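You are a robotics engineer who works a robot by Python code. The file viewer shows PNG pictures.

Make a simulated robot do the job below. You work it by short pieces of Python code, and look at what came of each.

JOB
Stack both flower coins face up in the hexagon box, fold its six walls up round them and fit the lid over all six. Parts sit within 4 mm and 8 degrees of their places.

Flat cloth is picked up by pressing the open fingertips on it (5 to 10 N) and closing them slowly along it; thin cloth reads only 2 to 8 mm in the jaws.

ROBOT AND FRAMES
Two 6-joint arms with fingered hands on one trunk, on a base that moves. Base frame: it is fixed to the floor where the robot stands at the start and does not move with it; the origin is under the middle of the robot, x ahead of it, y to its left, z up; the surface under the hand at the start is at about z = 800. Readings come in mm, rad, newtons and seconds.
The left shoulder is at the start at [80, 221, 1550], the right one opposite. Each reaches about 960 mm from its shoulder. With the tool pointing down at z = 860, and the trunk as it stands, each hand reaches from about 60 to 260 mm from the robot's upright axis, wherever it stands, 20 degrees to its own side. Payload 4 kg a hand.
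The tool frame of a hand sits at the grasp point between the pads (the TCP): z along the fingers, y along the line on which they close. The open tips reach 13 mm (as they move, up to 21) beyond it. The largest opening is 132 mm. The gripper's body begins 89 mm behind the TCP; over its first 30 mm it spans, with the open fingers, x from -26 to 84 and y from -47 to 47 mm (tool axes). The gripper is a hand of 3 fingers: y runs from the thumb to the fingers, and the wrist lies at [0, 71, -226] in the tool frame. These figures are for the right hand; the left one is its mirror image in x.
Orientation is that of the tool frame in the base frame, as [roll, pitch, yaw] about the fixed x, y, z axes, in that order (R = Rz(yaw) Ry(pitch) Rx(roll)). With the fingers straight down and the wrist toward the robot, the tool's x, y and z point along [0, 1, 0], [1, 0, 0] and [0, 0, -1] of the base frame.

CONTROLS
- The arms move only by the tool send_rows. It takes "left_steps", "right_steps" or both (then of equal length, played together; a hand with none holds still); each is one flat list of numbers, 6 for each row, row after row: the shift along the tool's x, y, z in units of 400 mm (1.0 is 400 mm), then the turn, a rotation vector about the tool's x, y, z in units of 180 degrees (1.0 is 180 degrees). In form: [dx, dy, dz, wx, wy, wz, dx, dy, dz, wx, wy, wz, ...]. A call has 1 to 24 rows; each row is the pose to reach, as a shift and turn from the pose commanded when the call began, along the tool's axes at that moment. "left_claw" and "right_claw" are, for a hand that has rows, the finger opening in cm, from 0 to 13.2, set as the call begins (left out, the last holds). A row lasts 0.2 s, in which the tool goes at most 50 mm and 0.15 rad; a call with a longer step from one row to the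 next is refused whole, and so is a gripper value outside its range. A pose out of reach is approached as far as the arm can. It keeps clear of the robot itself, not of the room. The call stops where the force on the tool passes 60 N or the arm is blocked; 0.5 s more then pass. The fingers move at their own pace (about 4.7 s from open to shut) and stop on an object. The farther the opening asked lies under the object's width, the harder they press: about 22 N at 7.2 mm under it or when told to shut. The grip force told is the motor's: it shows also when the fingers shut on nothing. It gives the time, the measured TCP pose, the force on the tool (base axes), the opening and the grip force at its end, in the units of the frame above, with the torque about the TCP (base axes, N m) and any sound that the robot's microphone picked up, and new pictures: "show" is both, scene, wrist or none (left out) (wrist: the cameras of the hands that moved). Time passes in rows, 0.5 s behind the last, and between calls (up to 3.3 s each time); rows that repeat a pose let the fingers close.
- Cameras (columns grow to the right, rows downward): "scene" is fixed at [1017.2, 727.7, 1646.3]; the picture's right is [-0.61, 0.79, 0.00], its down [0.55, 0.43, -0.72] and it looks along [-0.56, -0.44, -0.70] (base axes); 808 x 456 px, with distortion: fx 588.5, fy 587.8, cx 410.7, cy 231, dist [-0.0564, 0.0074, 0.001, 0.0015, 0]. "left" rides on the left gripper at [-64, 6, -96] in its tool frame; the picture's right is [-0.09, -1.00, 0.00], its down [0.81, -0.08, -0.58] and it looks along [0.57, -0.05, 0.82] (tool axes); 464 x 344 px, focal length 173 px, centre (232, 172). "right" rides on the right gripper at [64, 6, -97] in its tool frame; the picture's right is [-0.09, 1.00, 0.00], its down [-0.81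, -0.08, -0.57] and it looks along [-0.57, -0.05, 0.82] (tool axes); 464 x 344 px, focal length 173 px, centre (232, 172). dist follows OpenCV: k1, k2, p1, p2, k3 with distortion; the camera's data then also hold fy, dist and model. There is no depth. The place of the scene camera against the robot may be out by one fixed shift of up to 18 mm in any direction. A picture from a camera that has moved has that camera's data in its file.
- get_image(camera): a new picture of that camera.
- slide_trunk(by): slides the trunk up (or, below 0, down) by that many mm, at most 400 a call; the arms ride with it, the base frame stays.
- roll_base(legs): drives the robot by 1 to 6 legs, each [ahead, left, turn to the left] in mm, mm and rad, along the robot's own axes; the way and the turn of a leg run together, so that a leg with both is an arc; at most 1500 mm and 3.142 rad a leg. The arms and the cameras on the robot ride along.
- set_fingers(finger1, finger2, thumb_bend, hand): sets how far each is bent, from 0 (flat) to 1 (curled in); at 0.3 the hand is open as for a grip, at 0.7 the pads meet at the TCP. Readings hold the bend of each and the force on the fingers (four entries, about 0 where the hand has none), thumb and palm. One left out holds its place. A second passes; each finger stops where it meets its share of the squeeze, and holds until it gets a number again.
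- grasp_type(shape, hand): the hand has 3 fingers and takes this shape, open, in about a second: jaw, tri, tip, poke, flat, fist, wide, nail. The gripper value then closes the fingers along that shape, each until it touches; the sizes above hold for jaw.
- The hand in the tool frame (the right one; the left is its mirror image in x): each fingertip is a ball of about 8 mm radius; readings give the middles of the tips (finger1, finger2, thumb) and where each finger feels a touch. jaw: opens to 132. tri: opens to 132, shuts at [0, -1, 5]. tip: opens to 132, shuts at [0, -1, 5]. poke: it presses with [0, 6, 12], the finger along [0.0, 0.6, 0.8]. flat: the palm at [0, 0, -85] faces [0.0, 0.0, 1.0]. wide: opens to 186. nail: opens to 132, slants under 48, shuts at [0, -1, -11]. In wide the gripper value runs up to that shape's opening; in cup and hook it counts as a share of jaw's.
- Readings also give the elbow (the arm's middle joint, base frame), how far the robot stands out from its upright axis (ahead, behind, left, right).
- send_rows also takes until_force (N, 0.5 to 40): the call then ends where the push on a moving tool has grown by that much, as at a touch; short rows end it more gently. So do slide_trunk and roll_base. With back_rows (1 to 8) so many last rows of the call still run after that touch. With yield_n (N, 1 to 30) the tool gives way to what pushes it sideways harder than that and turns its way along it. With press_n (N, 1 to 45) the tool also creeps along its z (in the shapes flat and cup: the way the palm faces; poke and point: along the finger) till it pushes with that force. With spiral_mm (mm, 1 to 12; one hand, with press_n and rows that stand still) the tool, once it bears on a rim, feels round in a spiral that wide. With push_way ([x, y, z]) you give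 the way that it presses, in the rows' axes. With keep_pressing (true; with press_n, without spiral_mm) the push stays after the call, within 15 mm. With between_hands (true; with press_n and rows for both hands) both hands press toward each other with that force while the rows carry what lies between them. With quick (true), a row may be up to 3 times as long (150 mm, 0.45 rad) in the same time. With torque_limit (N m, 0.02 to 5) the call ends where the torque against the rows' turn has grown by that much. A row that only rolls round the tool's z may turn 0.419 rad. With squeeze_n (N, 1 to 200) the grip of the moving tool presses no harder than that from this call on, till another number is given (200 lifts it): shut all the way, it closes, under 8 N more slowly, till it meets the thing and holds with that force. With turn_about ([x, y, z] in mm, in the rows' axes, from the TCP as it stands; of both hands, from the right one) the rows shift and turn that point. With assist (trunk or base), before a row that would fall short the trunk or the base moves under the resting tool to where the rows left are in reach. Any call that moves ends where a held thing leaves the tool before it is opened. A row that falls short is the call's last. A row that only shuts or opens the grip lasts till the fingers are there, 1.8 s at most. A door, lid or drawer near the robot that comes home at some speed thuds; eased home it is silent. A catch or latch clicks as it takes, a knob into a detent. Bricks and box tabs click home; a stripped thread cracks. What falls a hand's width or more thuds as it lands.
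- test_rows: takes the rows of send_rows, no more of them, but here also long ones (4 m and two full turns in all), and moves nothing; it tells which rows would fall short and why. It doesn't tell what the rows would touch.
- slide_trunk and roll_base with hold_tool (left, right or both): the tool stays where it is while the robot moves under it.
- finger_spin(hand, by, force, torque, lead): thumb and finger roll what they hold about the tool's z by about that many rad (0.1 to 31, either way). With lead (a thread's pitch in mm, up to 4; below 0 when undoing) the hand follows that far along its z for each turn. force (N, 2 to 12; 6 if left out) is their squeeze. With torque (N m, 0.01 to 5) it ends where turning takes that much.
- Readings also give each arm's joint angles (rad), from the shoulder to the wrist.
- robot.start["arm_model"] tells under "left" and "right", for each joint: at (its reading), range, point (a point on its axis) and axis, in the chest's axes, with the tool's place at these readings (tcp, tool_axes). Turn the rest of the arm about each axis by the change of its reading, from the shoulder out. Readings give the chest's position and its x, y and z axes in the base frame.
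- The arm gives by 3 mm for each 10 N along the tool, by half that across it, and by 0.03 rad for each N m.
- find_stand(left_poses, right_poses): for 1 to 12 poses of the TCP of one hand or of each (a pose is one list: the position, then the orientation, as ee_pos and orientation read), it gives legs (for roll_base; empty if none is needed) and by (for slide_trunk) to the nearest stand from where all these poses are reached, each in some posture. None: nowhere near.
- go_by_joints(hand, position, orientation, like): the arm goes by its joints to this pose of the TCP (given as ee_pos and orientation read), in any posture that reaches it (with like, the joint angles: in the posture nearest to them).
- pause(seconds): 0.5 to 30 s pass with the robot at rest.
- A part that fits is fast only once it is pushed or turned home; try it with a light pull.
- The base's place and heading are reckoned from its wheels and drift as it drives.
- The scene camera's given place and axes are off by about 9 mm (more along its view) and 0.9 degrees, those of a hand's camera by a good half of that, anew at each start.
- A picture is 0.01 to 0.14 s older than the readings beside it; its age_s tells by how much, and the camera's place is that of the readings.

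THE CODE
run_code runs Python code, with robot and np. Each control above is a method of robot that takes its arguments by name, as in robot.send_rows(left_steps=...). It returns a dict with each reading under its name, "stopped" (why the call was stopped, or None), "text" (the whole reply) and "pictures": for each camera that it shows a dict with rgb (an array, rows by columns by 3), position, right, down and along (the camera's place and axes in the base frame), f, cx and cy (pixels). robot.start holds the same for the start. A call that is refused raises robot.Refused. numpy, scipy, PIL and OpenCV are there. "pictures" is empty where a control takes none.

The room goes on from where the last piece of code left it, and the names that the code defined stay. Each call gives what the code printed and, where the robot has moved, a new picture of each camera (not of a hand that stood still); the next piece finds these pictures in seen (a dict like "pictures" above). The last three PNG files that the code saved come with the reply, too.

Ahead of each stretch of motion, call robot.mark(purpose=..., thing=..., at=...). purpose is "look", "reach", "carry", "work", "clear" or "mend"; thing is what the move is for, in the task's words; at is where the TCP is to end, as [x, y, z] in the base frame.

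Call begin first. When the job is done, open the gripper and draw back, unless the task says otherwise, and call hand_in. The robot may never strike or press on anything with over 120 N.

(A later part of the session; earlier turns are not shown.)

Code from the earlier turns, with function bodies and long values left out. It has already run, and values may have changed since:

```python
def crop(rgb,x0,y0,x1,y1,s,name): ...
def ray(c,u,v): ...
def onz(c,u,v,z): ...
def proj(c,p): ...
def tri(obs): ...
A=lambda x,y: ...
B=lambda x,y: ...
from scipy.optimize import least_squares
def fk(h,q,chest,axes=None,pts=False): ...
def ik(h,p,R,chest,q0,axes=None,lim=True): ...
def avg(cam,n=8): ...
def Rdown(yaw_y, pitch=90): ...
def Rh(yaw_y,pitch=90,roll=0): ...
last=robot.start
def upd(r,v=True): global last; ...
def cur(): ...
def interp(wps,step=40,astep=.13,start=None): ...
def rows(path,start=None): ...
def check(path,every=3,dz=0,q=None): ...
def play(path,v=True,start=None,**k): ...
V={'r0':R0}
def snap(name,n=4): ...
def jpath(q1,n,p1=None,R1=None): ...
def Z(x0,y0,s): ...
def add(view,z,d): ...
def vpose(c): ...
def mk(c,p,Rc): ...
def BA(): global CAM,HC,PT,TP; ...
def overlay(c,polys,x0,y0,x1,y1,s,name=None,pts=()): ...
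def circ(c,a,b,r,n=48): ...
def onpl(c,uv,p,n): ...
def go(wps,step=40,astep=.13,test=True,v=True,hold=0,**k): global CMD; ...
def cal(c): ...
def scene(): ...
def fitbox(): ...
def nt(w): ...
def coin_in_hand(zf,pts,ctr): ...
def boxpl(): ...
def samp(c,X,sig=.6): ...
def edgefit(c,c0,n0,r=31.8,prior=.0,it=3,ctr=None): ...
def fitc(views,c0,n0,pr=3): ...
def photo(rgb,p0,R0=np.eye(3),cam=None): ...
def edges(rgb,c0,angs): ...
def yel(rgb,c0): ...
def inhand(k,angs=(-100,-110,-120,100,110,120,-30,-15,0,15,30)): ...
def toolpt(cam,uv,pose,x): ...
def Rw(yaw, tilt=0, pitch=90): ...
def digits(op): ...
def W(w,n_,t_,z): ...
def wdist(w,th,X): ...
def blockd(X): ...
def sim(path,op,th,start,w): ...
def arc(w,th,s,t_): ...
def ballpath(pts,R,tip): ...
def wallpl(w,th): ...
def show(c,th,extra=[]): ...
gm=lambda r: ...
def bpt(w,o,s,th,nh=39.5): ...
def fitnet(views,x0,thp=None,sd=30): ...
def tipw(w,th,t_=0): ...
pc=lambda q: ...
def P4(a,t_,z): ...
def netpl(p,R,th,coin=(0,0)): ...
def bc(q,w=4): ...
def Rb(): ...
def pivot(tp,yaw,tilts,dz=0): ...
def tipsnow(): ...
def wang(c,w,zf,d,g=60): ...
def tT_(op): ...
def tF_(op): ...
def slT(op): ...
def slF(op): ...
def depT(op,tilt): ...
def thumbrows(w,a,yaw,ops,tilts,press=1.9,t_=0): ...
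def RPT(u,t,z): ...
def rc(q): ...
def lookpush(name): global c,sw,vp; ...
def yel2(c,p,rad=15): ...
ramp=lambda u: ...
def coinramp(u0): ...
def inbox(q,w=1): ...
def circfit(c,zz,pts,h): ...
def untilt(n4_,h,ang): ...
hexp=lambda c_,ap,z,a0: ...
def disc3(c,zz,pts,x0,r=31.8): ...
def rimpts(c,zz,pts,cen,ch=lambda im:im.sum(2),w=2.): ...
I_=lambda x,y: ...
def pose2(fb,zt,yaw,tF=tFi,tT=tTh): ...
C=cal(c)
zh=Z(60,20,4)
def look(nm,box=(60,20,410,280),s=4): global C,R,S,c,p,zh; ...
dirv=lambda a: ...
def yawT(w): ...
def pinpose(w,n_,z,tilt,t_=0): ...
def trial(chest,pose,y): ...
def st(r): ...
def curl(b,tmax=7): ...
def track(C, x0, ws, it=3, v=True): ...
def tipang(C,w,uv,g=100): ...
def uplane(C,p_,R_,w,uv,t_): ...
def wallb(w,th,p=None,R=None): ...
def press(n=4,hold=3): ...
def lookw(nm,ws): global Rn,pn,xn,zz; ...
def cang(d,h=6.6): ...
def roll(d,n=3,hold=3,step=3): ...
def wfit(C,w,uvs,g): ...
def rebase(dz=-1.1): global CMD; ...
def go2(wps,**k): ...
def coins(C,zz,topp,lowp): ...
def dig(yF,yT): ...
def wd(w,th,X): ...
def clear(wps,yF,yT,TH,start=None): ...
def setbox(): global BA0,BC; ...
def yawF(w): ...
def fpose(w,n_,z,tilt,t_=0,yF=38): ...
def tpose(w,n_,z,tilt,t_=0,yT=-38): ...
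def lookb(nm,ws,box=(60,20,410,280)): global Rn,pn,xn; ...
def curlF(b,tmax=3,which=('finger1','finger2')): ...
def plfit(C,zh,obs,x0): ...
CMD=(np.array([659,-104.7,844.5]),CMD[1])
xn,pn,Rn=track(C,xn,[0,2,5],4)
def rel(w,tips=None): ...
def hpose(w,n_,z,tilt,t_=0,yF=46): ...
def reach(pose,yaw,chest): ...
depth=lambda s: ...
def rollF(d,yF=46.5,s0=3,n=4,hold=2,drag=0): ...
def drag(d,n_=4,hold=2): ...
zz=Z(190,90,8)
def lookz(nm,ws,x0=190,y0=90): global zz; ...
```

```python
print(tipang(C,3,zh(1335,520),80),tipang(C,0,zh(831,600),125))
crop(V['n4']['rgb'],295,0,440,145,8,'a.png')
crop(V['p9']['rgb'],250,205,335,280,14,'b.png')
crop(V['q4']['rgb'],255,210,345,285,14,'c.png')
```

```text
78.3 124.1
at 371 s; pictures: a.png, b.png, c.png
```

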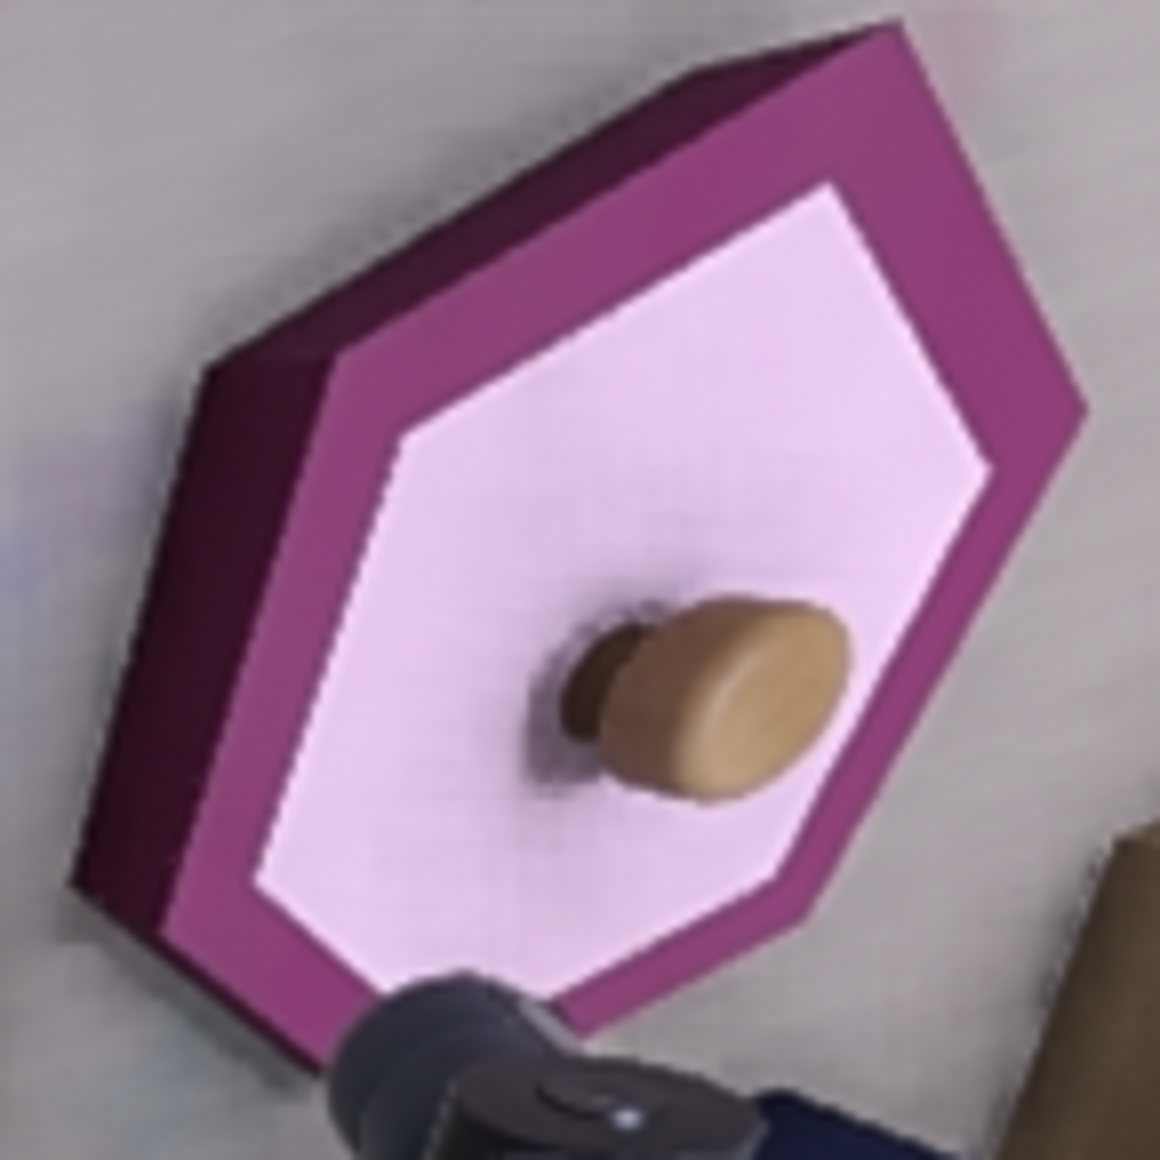

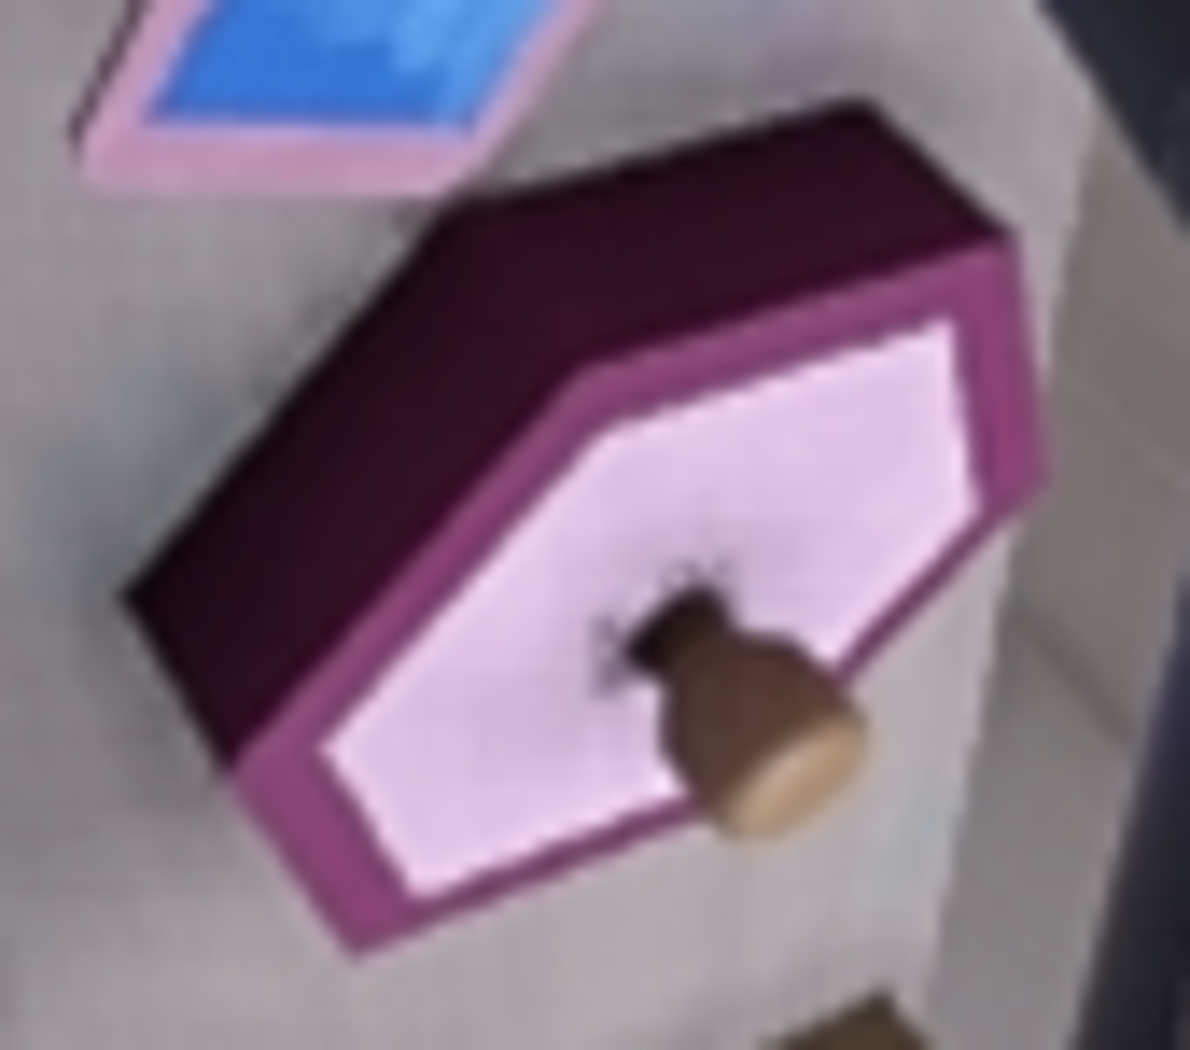

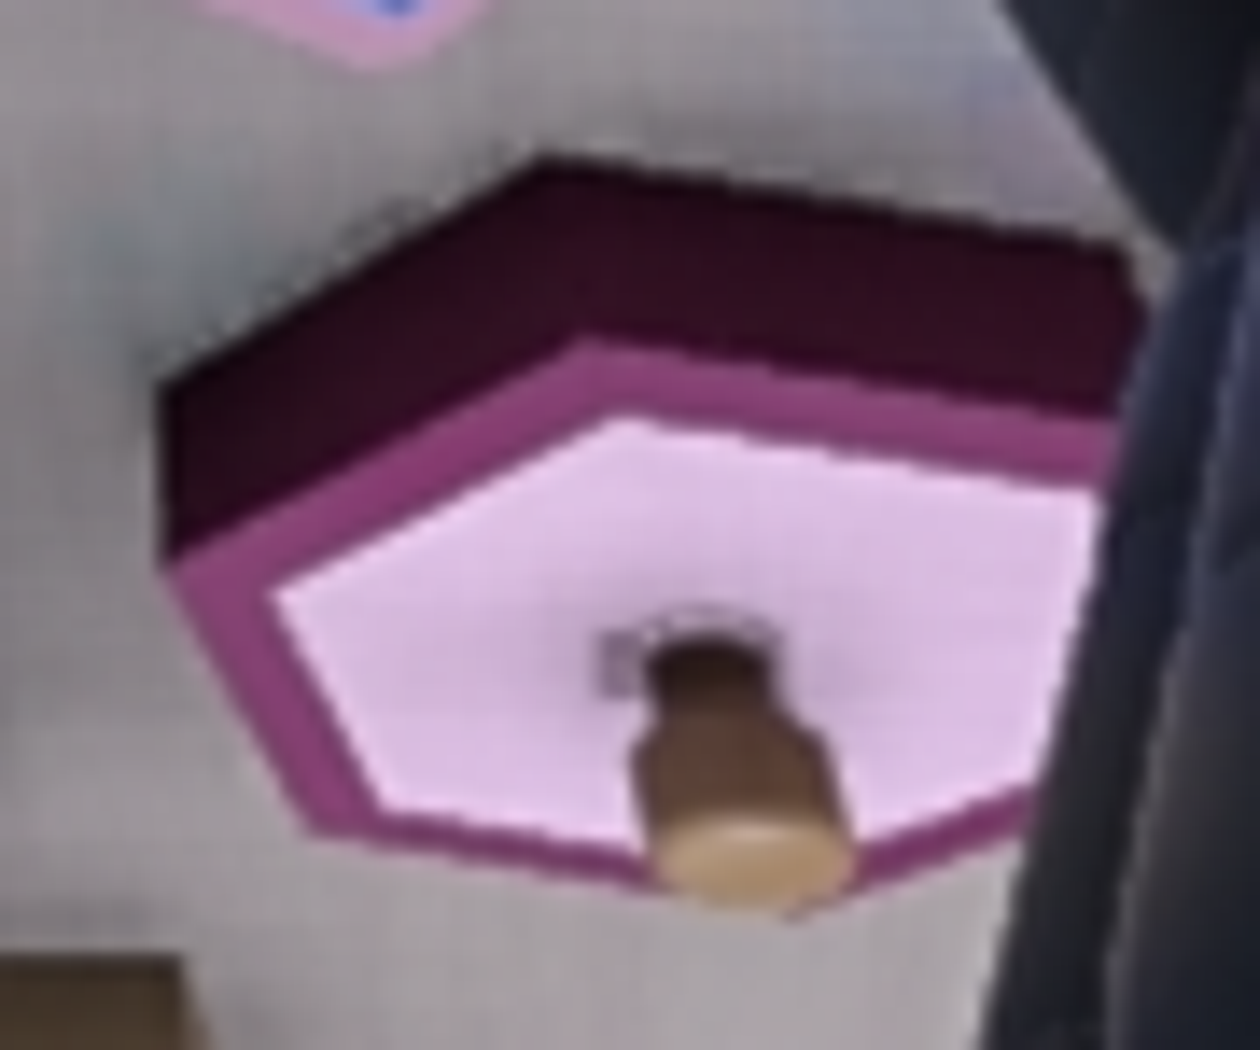

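```python
LO=[('q4',Z(255,210,14),{('t',4):(590,338),('t',5):(170,570),('t',0):(310,832),('t',1):(795,920),('b',4):(548,156),('b',5):(160,390),('b',3):(1122,250),('l',4):(620,415),('l',5):(272,597),('l',0):(385,805),('k',0):(753,868)}),
('p9',Z(250,205,14),{('t',4):(578,372),('t',3):(1013,238),('t',2):(1048,477),('t',5):(227,775),('t',0):(355,960),('b',4):(452,205),('b',3):(862,97),('b',5):(123,598),('l',4):(602,435),('l',3):(948,318),('l',2):(978,508),('l',5):(322,748),('l',0):(418,900),('k',0):(800,782)}),
('n4',Z(295,0,8),{('t',3):(338,352),('t',2):(902,18),('t',1):(1088,408),('t',0):(803,920),('t',4):(162,930),('b',3):(208,370),('b',2):(690,72),('b',4):(73,882),('l',3):(402,438),('l',2):(828,182),('l',1):(993,467),('l',0):(775,873),('l',4):(253,882),('k',0):(775,700)})]
def lpt(x,k):
    if k[0]=='k':return np.array([x[0],x[1],x[8]])
    ap,z={'t':(x[3],x[6]),'b':(x[4],x[7]),'l':(x[5],x[6]+.3)}[k[0]];a=np.radians(x[2]+60*k[1]);return np.array([x[0]+ap/.866025*np.cos(a),x[1]+ap/.866025*np.sin(a),z])
Cs=[cal(V[n_]) for n_,_,_ in LO]
def f(x): return np.concatenate([proj(Cs[i],lpt(x,k)+x[9+3*i:12+3*i])[0]-zf(*uv) for i,(n_,zf,d) in enumerate(LO) for k,uv in d.items()]+[x[9:]*.3])
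s=least_squares(f,np.r_[735,43,25,44,44,35,820,801,845,np.zeros(9)]);LX=s.x;print(s.x,np.sqrt(np.mean(s.fun**2)))
zf=LO[0][1];print('knob dia',np.linalg.norm(onz(Cs[0],*zf(650,855),LX[8]-1.5)-onz(Cs[0],*zf(856,862),LX[8]-1.5)))
zf=LO[2][1];print([np.linalg.norm(onz(Cs[2],*zf(*u),LX[8]-1.2)[:2]-LX[:2]-LX[15:17]).round(1) for u in[(850,655),(810,602),(705,800),(800,755)]])
circ=lambda c_,r_,z:[np.array([c_[0]+r_*np.cos(a),c_[1]+r_*np.sin(a),z]) for a in np.linspace(0,6.283,24)]
overlay(Cs[0],[circ(LX[:2]+LX[9:11],r_,z+LX[11]) for r_,z in[(9,LX[8]-1),(9,LX[8]-13),(5.5,LX[6])]],255,210,345,285,14,'c.png');
```

```text
[736.    44.5   25.67  44.7   44.27  35.46 819.46 799.93 837.97   0.3    0.1   -0.09  -0.08  -0.04   0.09  -0.22  -0.05  -0.  ] 0.2629585046076914
knob dia 17.274761177660093
[np.float64(8.9), np.float64(8.8), np.float64(8.7), np.float64(9.0)]
at 371 s; pictures: c.png
```

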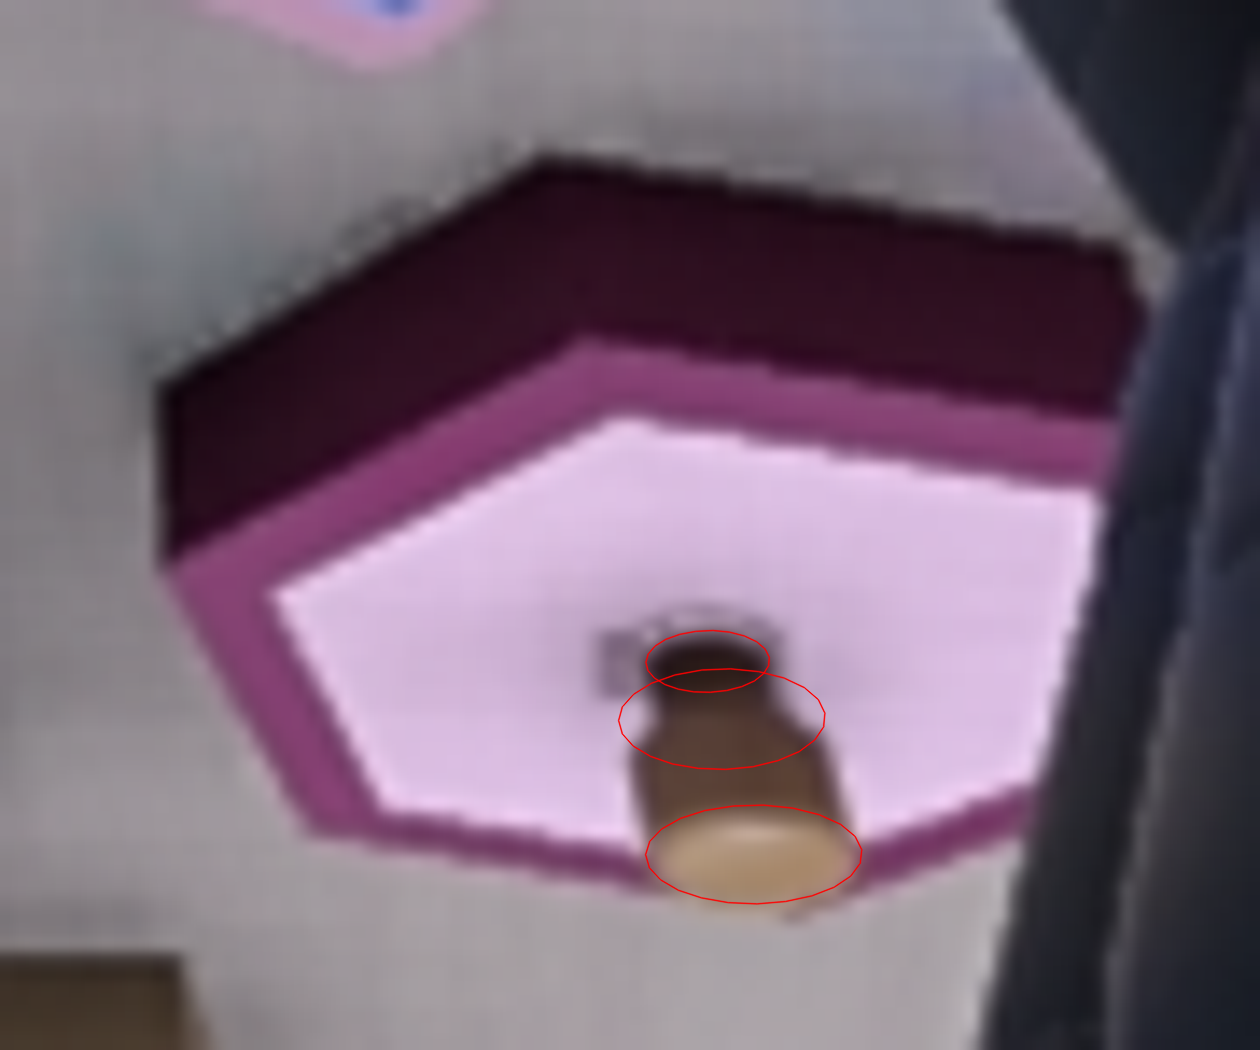

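```python
r=st(upd(robot.set_fingers(thumb_bend=.84,hand='right'),False))
r=st(upd(robot.pause(seconds=.5),False))
lookz('r2',[1,5]);rel(0)
```

```text
371.9 F [2.4, 0.8, 0.0, 0.1, 0.2, 0.1] mean [0.23, -0.34, 3.78] bend [0.52, 0.52, 0.83] thumb [0.5, 18.8, -11.5] f1 [12.4, 37.5, 4.9] z [704.5, -124.3, 842.5] None None
372.5 F [2.9, 0.7, 0.0, 0.0, 0.2, 0.0] mean [0.09, -0.3, 3.92] bend [0.52, 0.52, 0.88] thumb [-0.1, 24.5, -16.4] f1 [12.4, 37.2, 5.2] z [704.3, -124.2, 842.4] None None
vpose-cmd [-0.29  0.19 -0.89]
[-12.38   6.02 839.43] [  8.34  18.53 839.36] [  5.32   0.25 860.34] box [ 676.89 -118.68  826.51] rot [ 0.09 -0.05 -1.99] n 38 mad 0.06
tip [12.4 37.2  5.2] [-10.47  -7.7   12.94]
tip [-11.8  37.6   5.4] [-10.95  16.49  12.82]
tip [ -0.1  24.5 -16.4] [ 3.38  4.78 33.83]
at 372 s; pictures: scene, right, s.png, h.png, a.png
```

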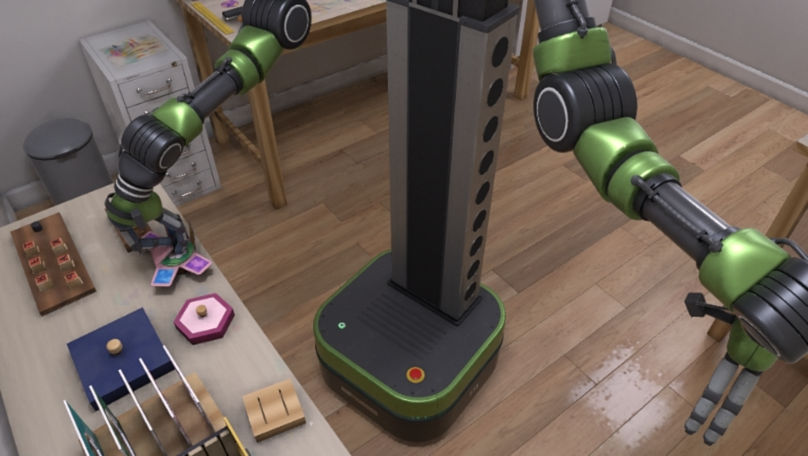

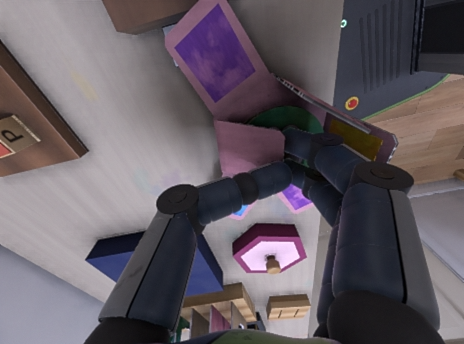

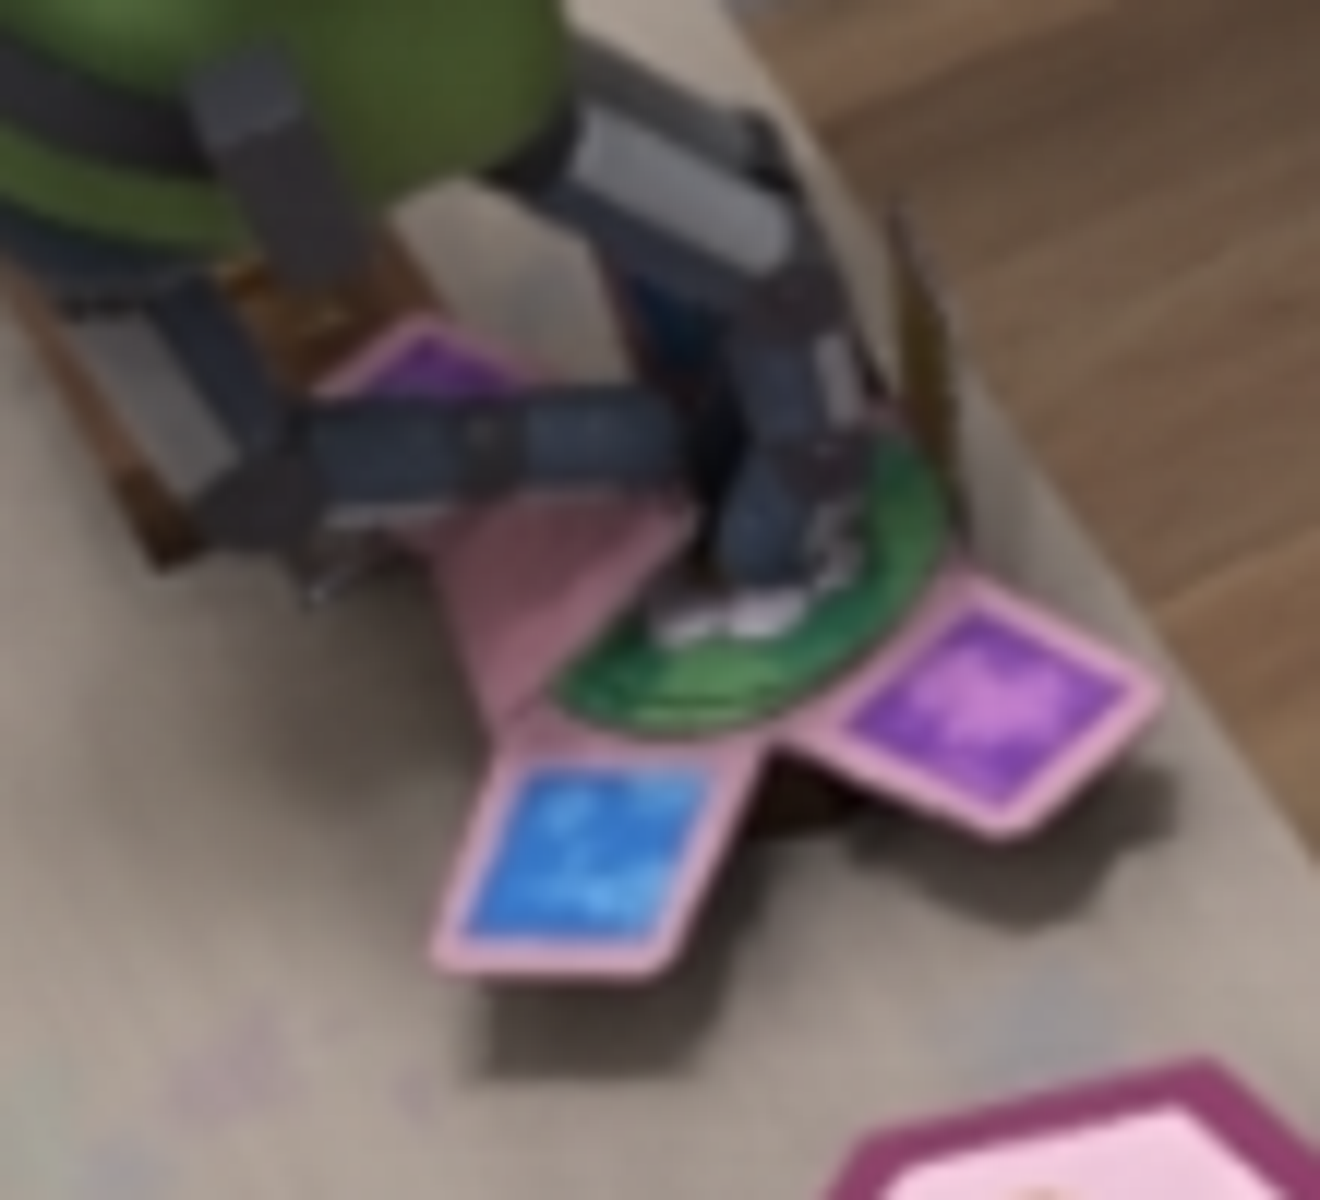

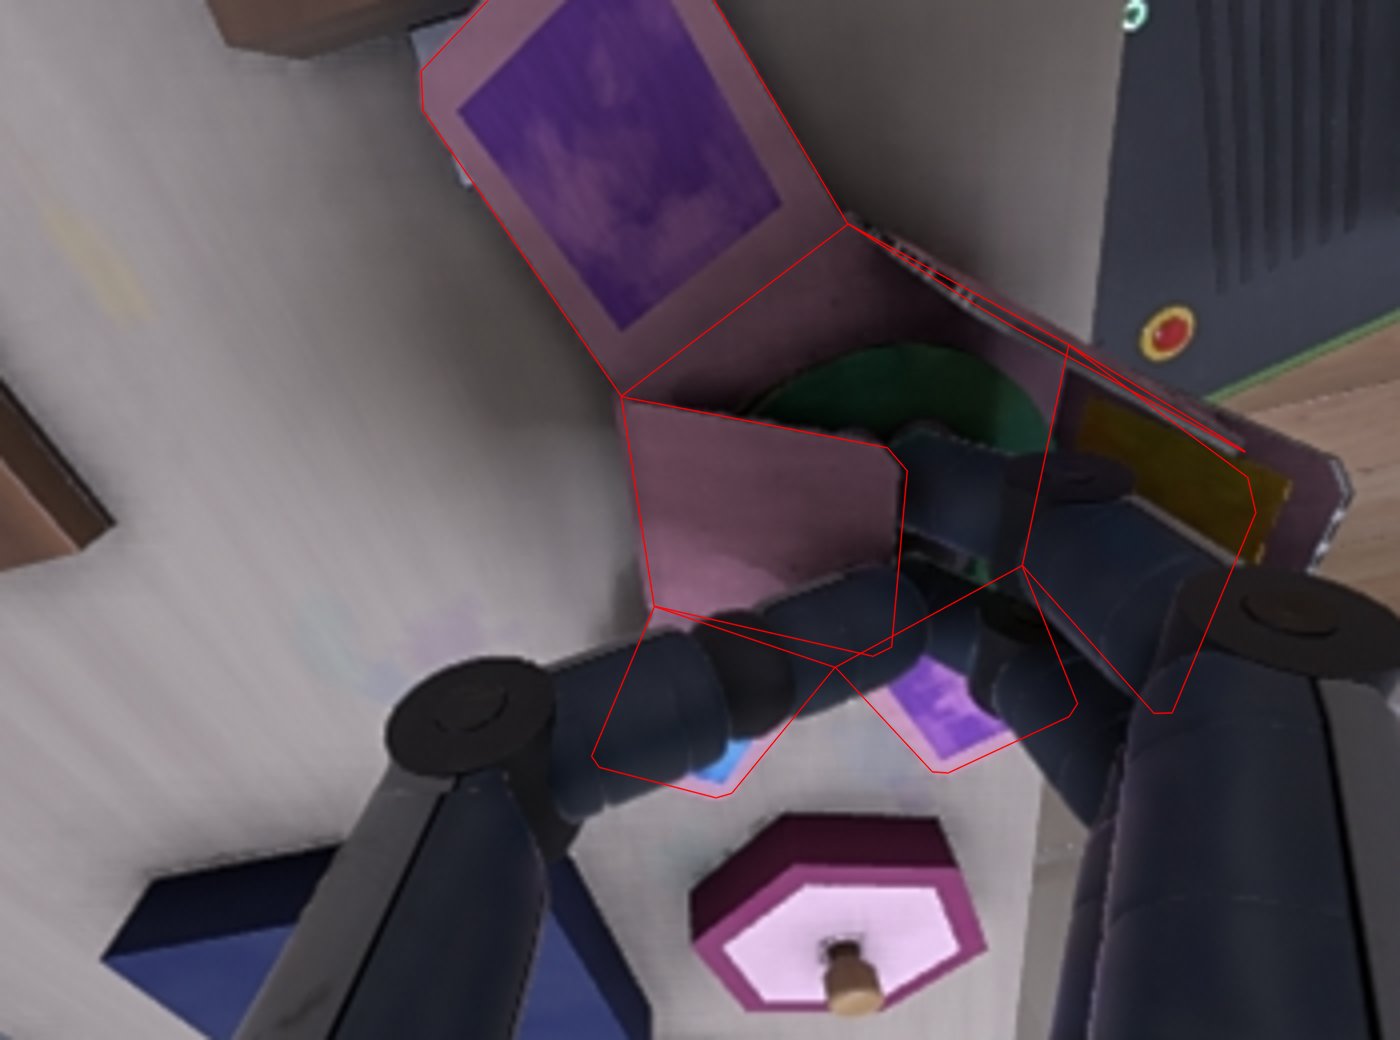

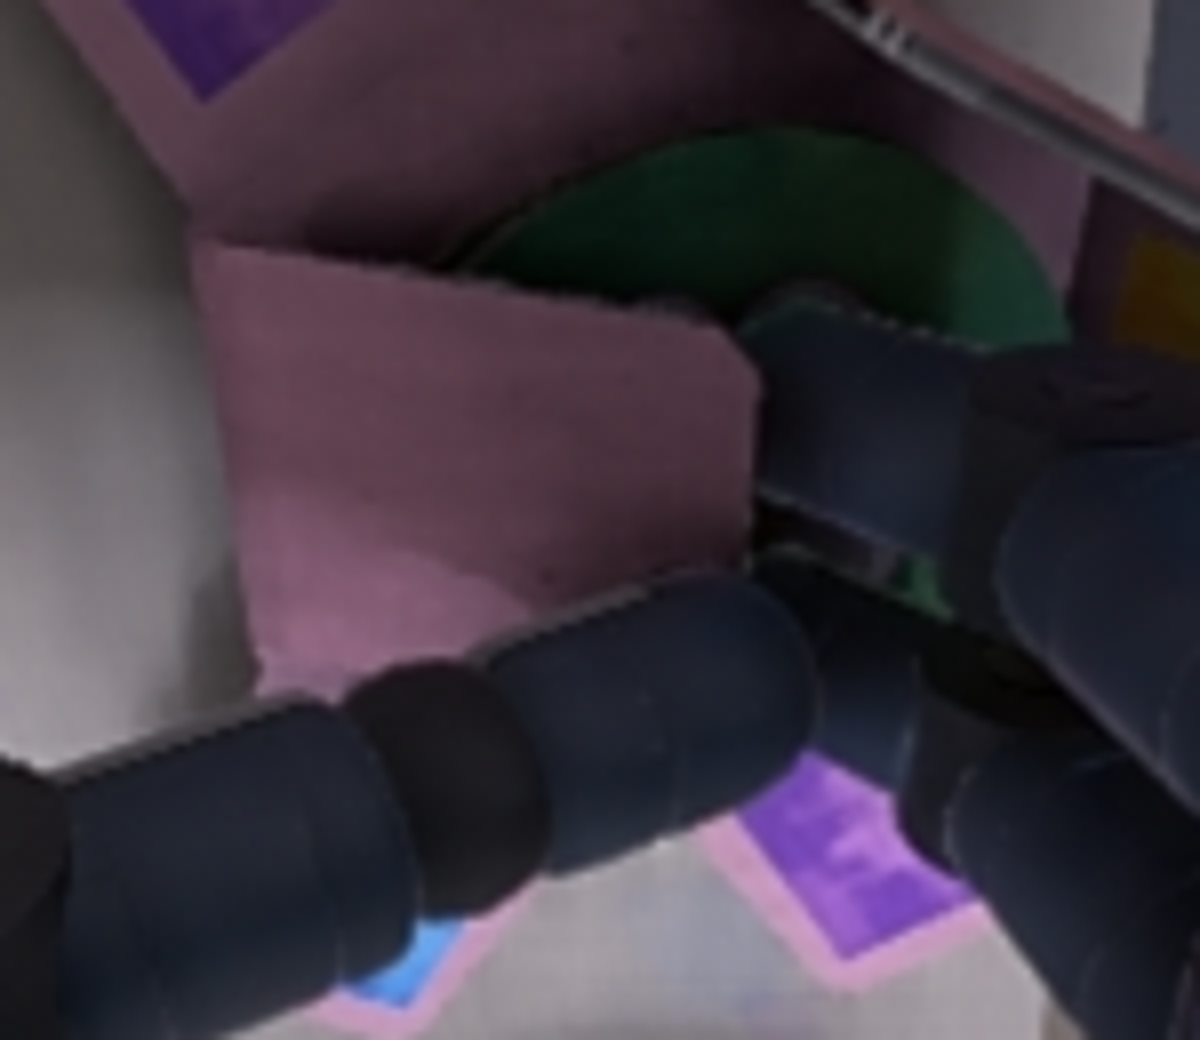

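```python
for i in range(3): r=st(upd(robot.pause(seconds=.6),False))
lookz('r3',[1,5]);rel(0)
```

```text
373.1 F [3.0, 0.6, 0.1, 0.0, 0.2, 0.0] mean [0.25, -0.05, 3.74] bend [0.52, 0.52, 0.88] thumb [-0.1, 24.5, -16.4] f1 [12.4, 37.2, 5.2] z [704.2, -124.2, 842.4] None None
373.7 F [3.0, 0.5, 0.1, 0.1, 0.2, 0.1] mean [0.05, -0.1, 3.46] bend [0.52, 0.52, 0.88] thumb [-0.1, 24.5, -16.4] f1 [12.4, 37.2, 5.2] z [704.2, -124.2, 842.4] None None
374.3 F [3.0, 0.6, 0.1, 0.0, 0.2, 0.0] mean [-0.05, 0.26, 3.33] bend [0.52, 0.52, 0.88] thumb [-0.1, 24.5, -16.4] f1 [12.4, 37.2, 5.2] z [704.2, -124.2, 842.4] None None
vpose-cmd [-0.35  0.19 -0.89]
[-12.43   6.05 839.43] [  8.66  18.32 839.13] [  5.27   0.28 860.34] box [ 676.88 -118.68  826.56] rot [ 0.08 -0.04 -1.99] n 36 mad 0.05
tip [12.4 37.2  5.2] [-10.5   -7.74  12.88]
tip [-12.   37.2   5.6] [-10.59  16.67  12.54]
tip [ -0.1  24.5 -16.4] [ 3.35  4.75 33.77]
at 374 s; pictures: scene, s.png, h.png, a.png
```

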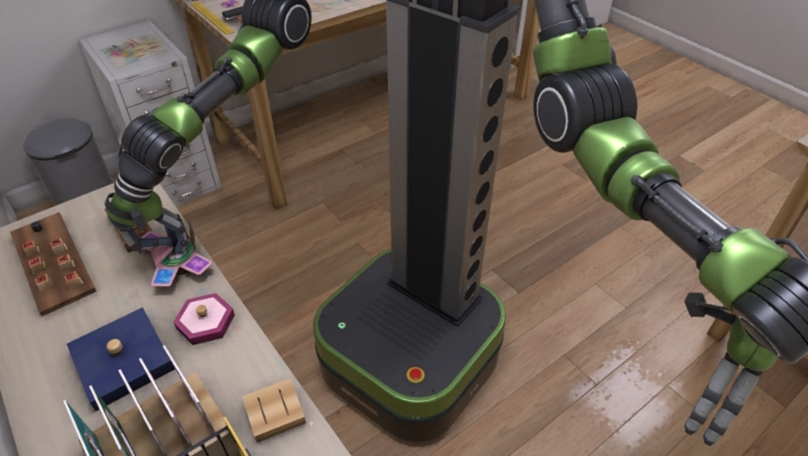

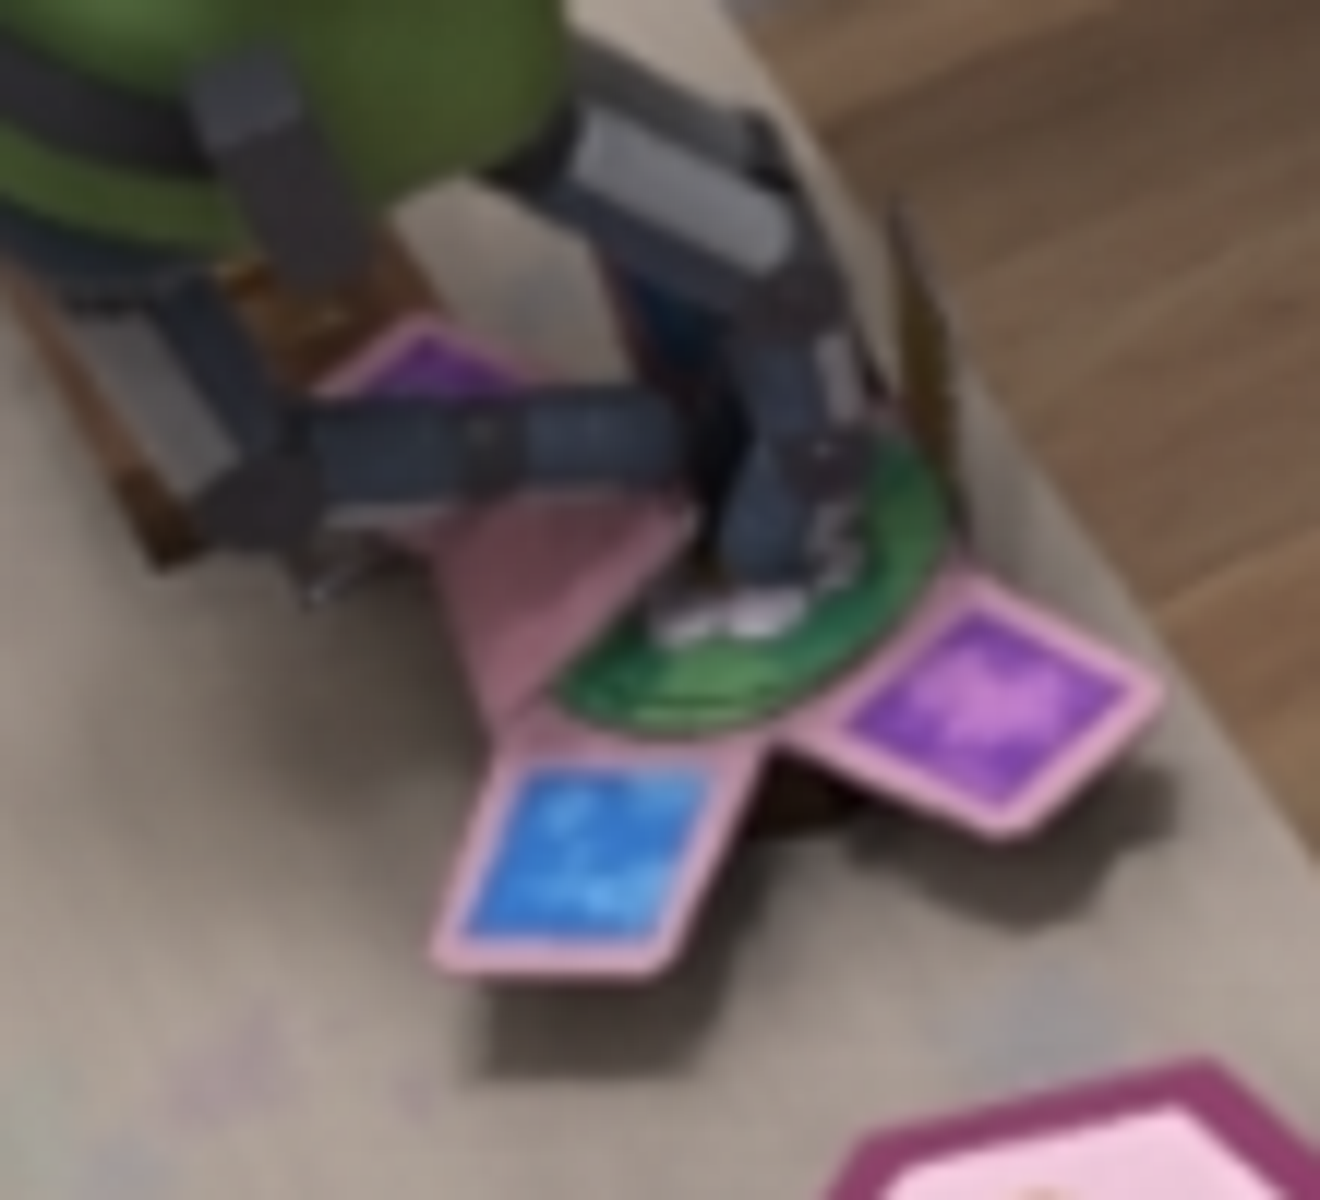

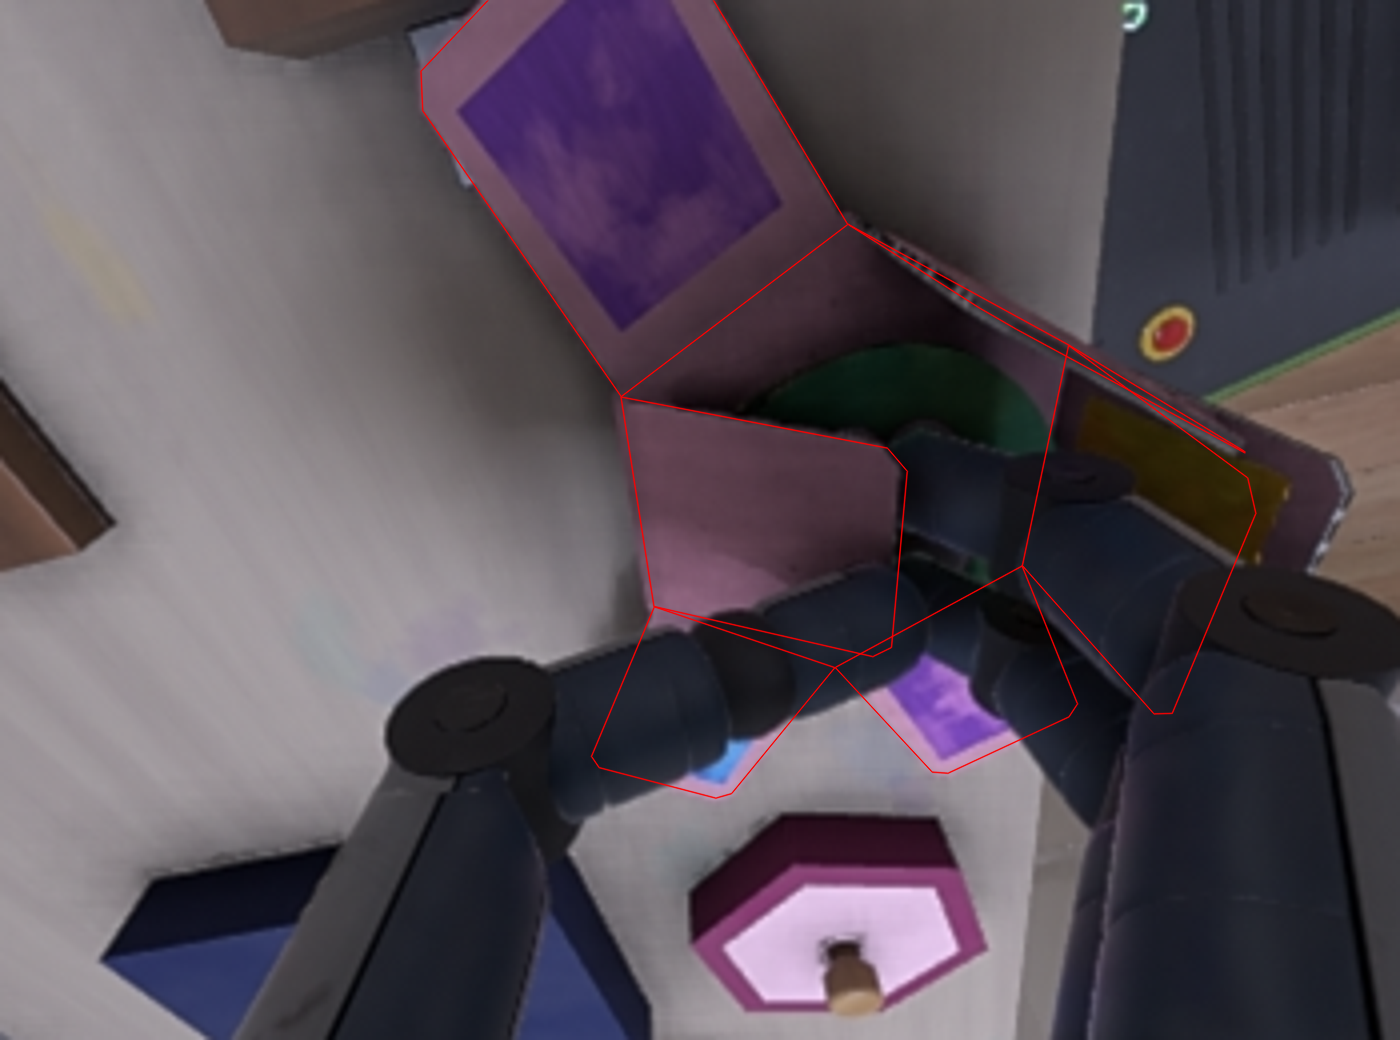

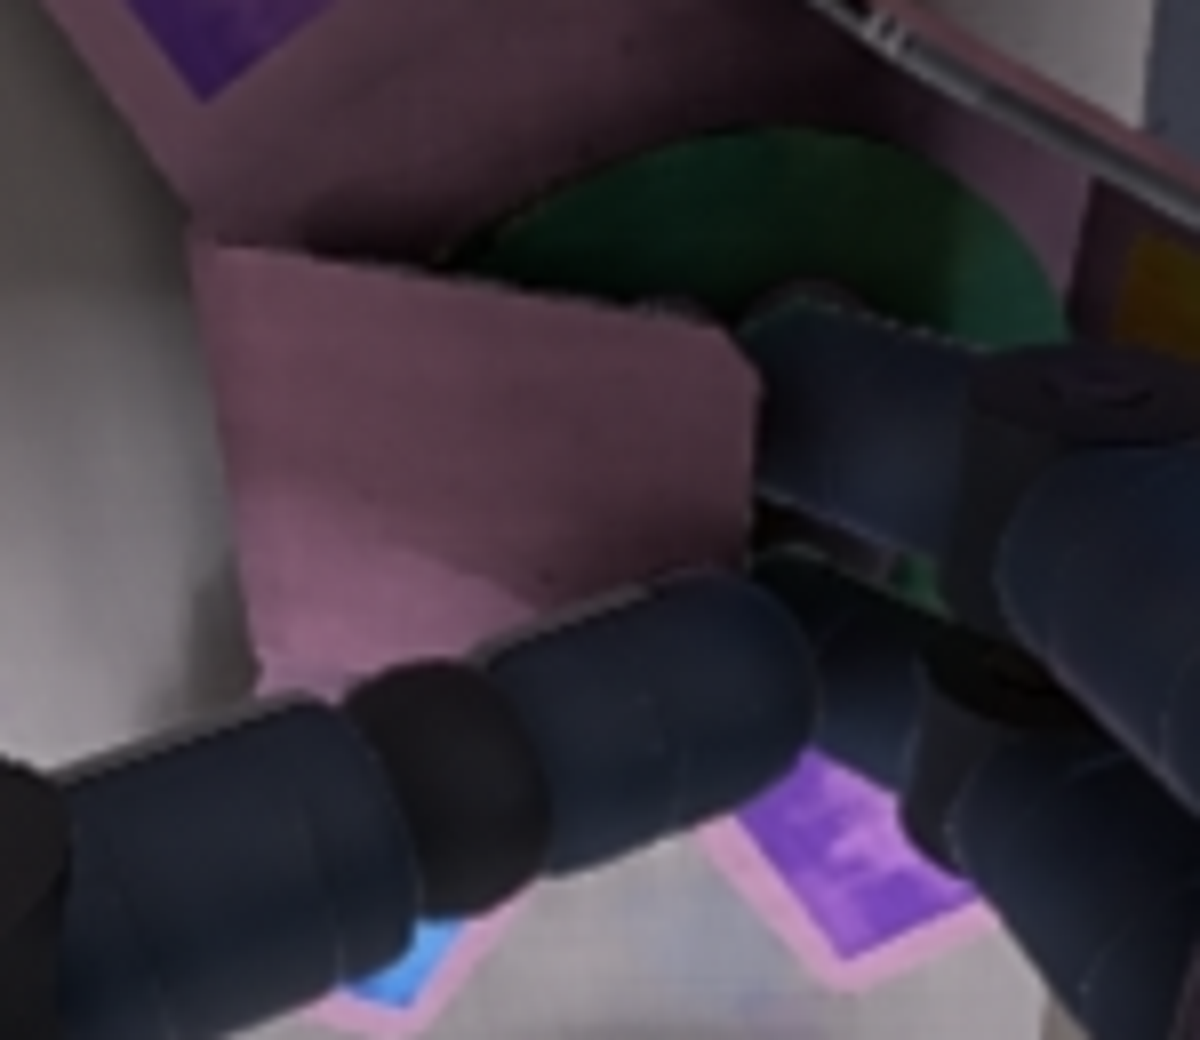

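```python
r=st(upd(robot.set_fingers(thumb_bend=.79,hand='right'),False))
lookz('r4',[1,5]);rel(0)
```

```text
375.6 F [3.0, 0.3, 0.1, 0.0, 0.4, 0.0] mean [-0.01, -0.2, 3.68] bend [0.52, 0.52, 0.81] thumb [0.0, 9.0, -5.0] f1 [12.4, 37.2, 5.2] z [704.3, -124.2, 842.4] None None
vpose-cmd [ 0.21  0.29 -1.33]
[-11.96   5.76 838.99] [  9.12  18.06 838.67] [ 13.19 -12.83 847.66] box [ 677.34 -118.61  825.86] rot [-0.02  0.01 -1.93] n 55 mad 0.05
tip [12.4 37.2  5.2] [-10.43  -7.73  13.13]
tip [-12.   37.2   5.6] [-10.52  16.68  12.82]
tip [ 0.  9. -5.] [18.26  4.73 21.81]
at 376 s; pictures: scene, right, s.png, h.png, a.png
```

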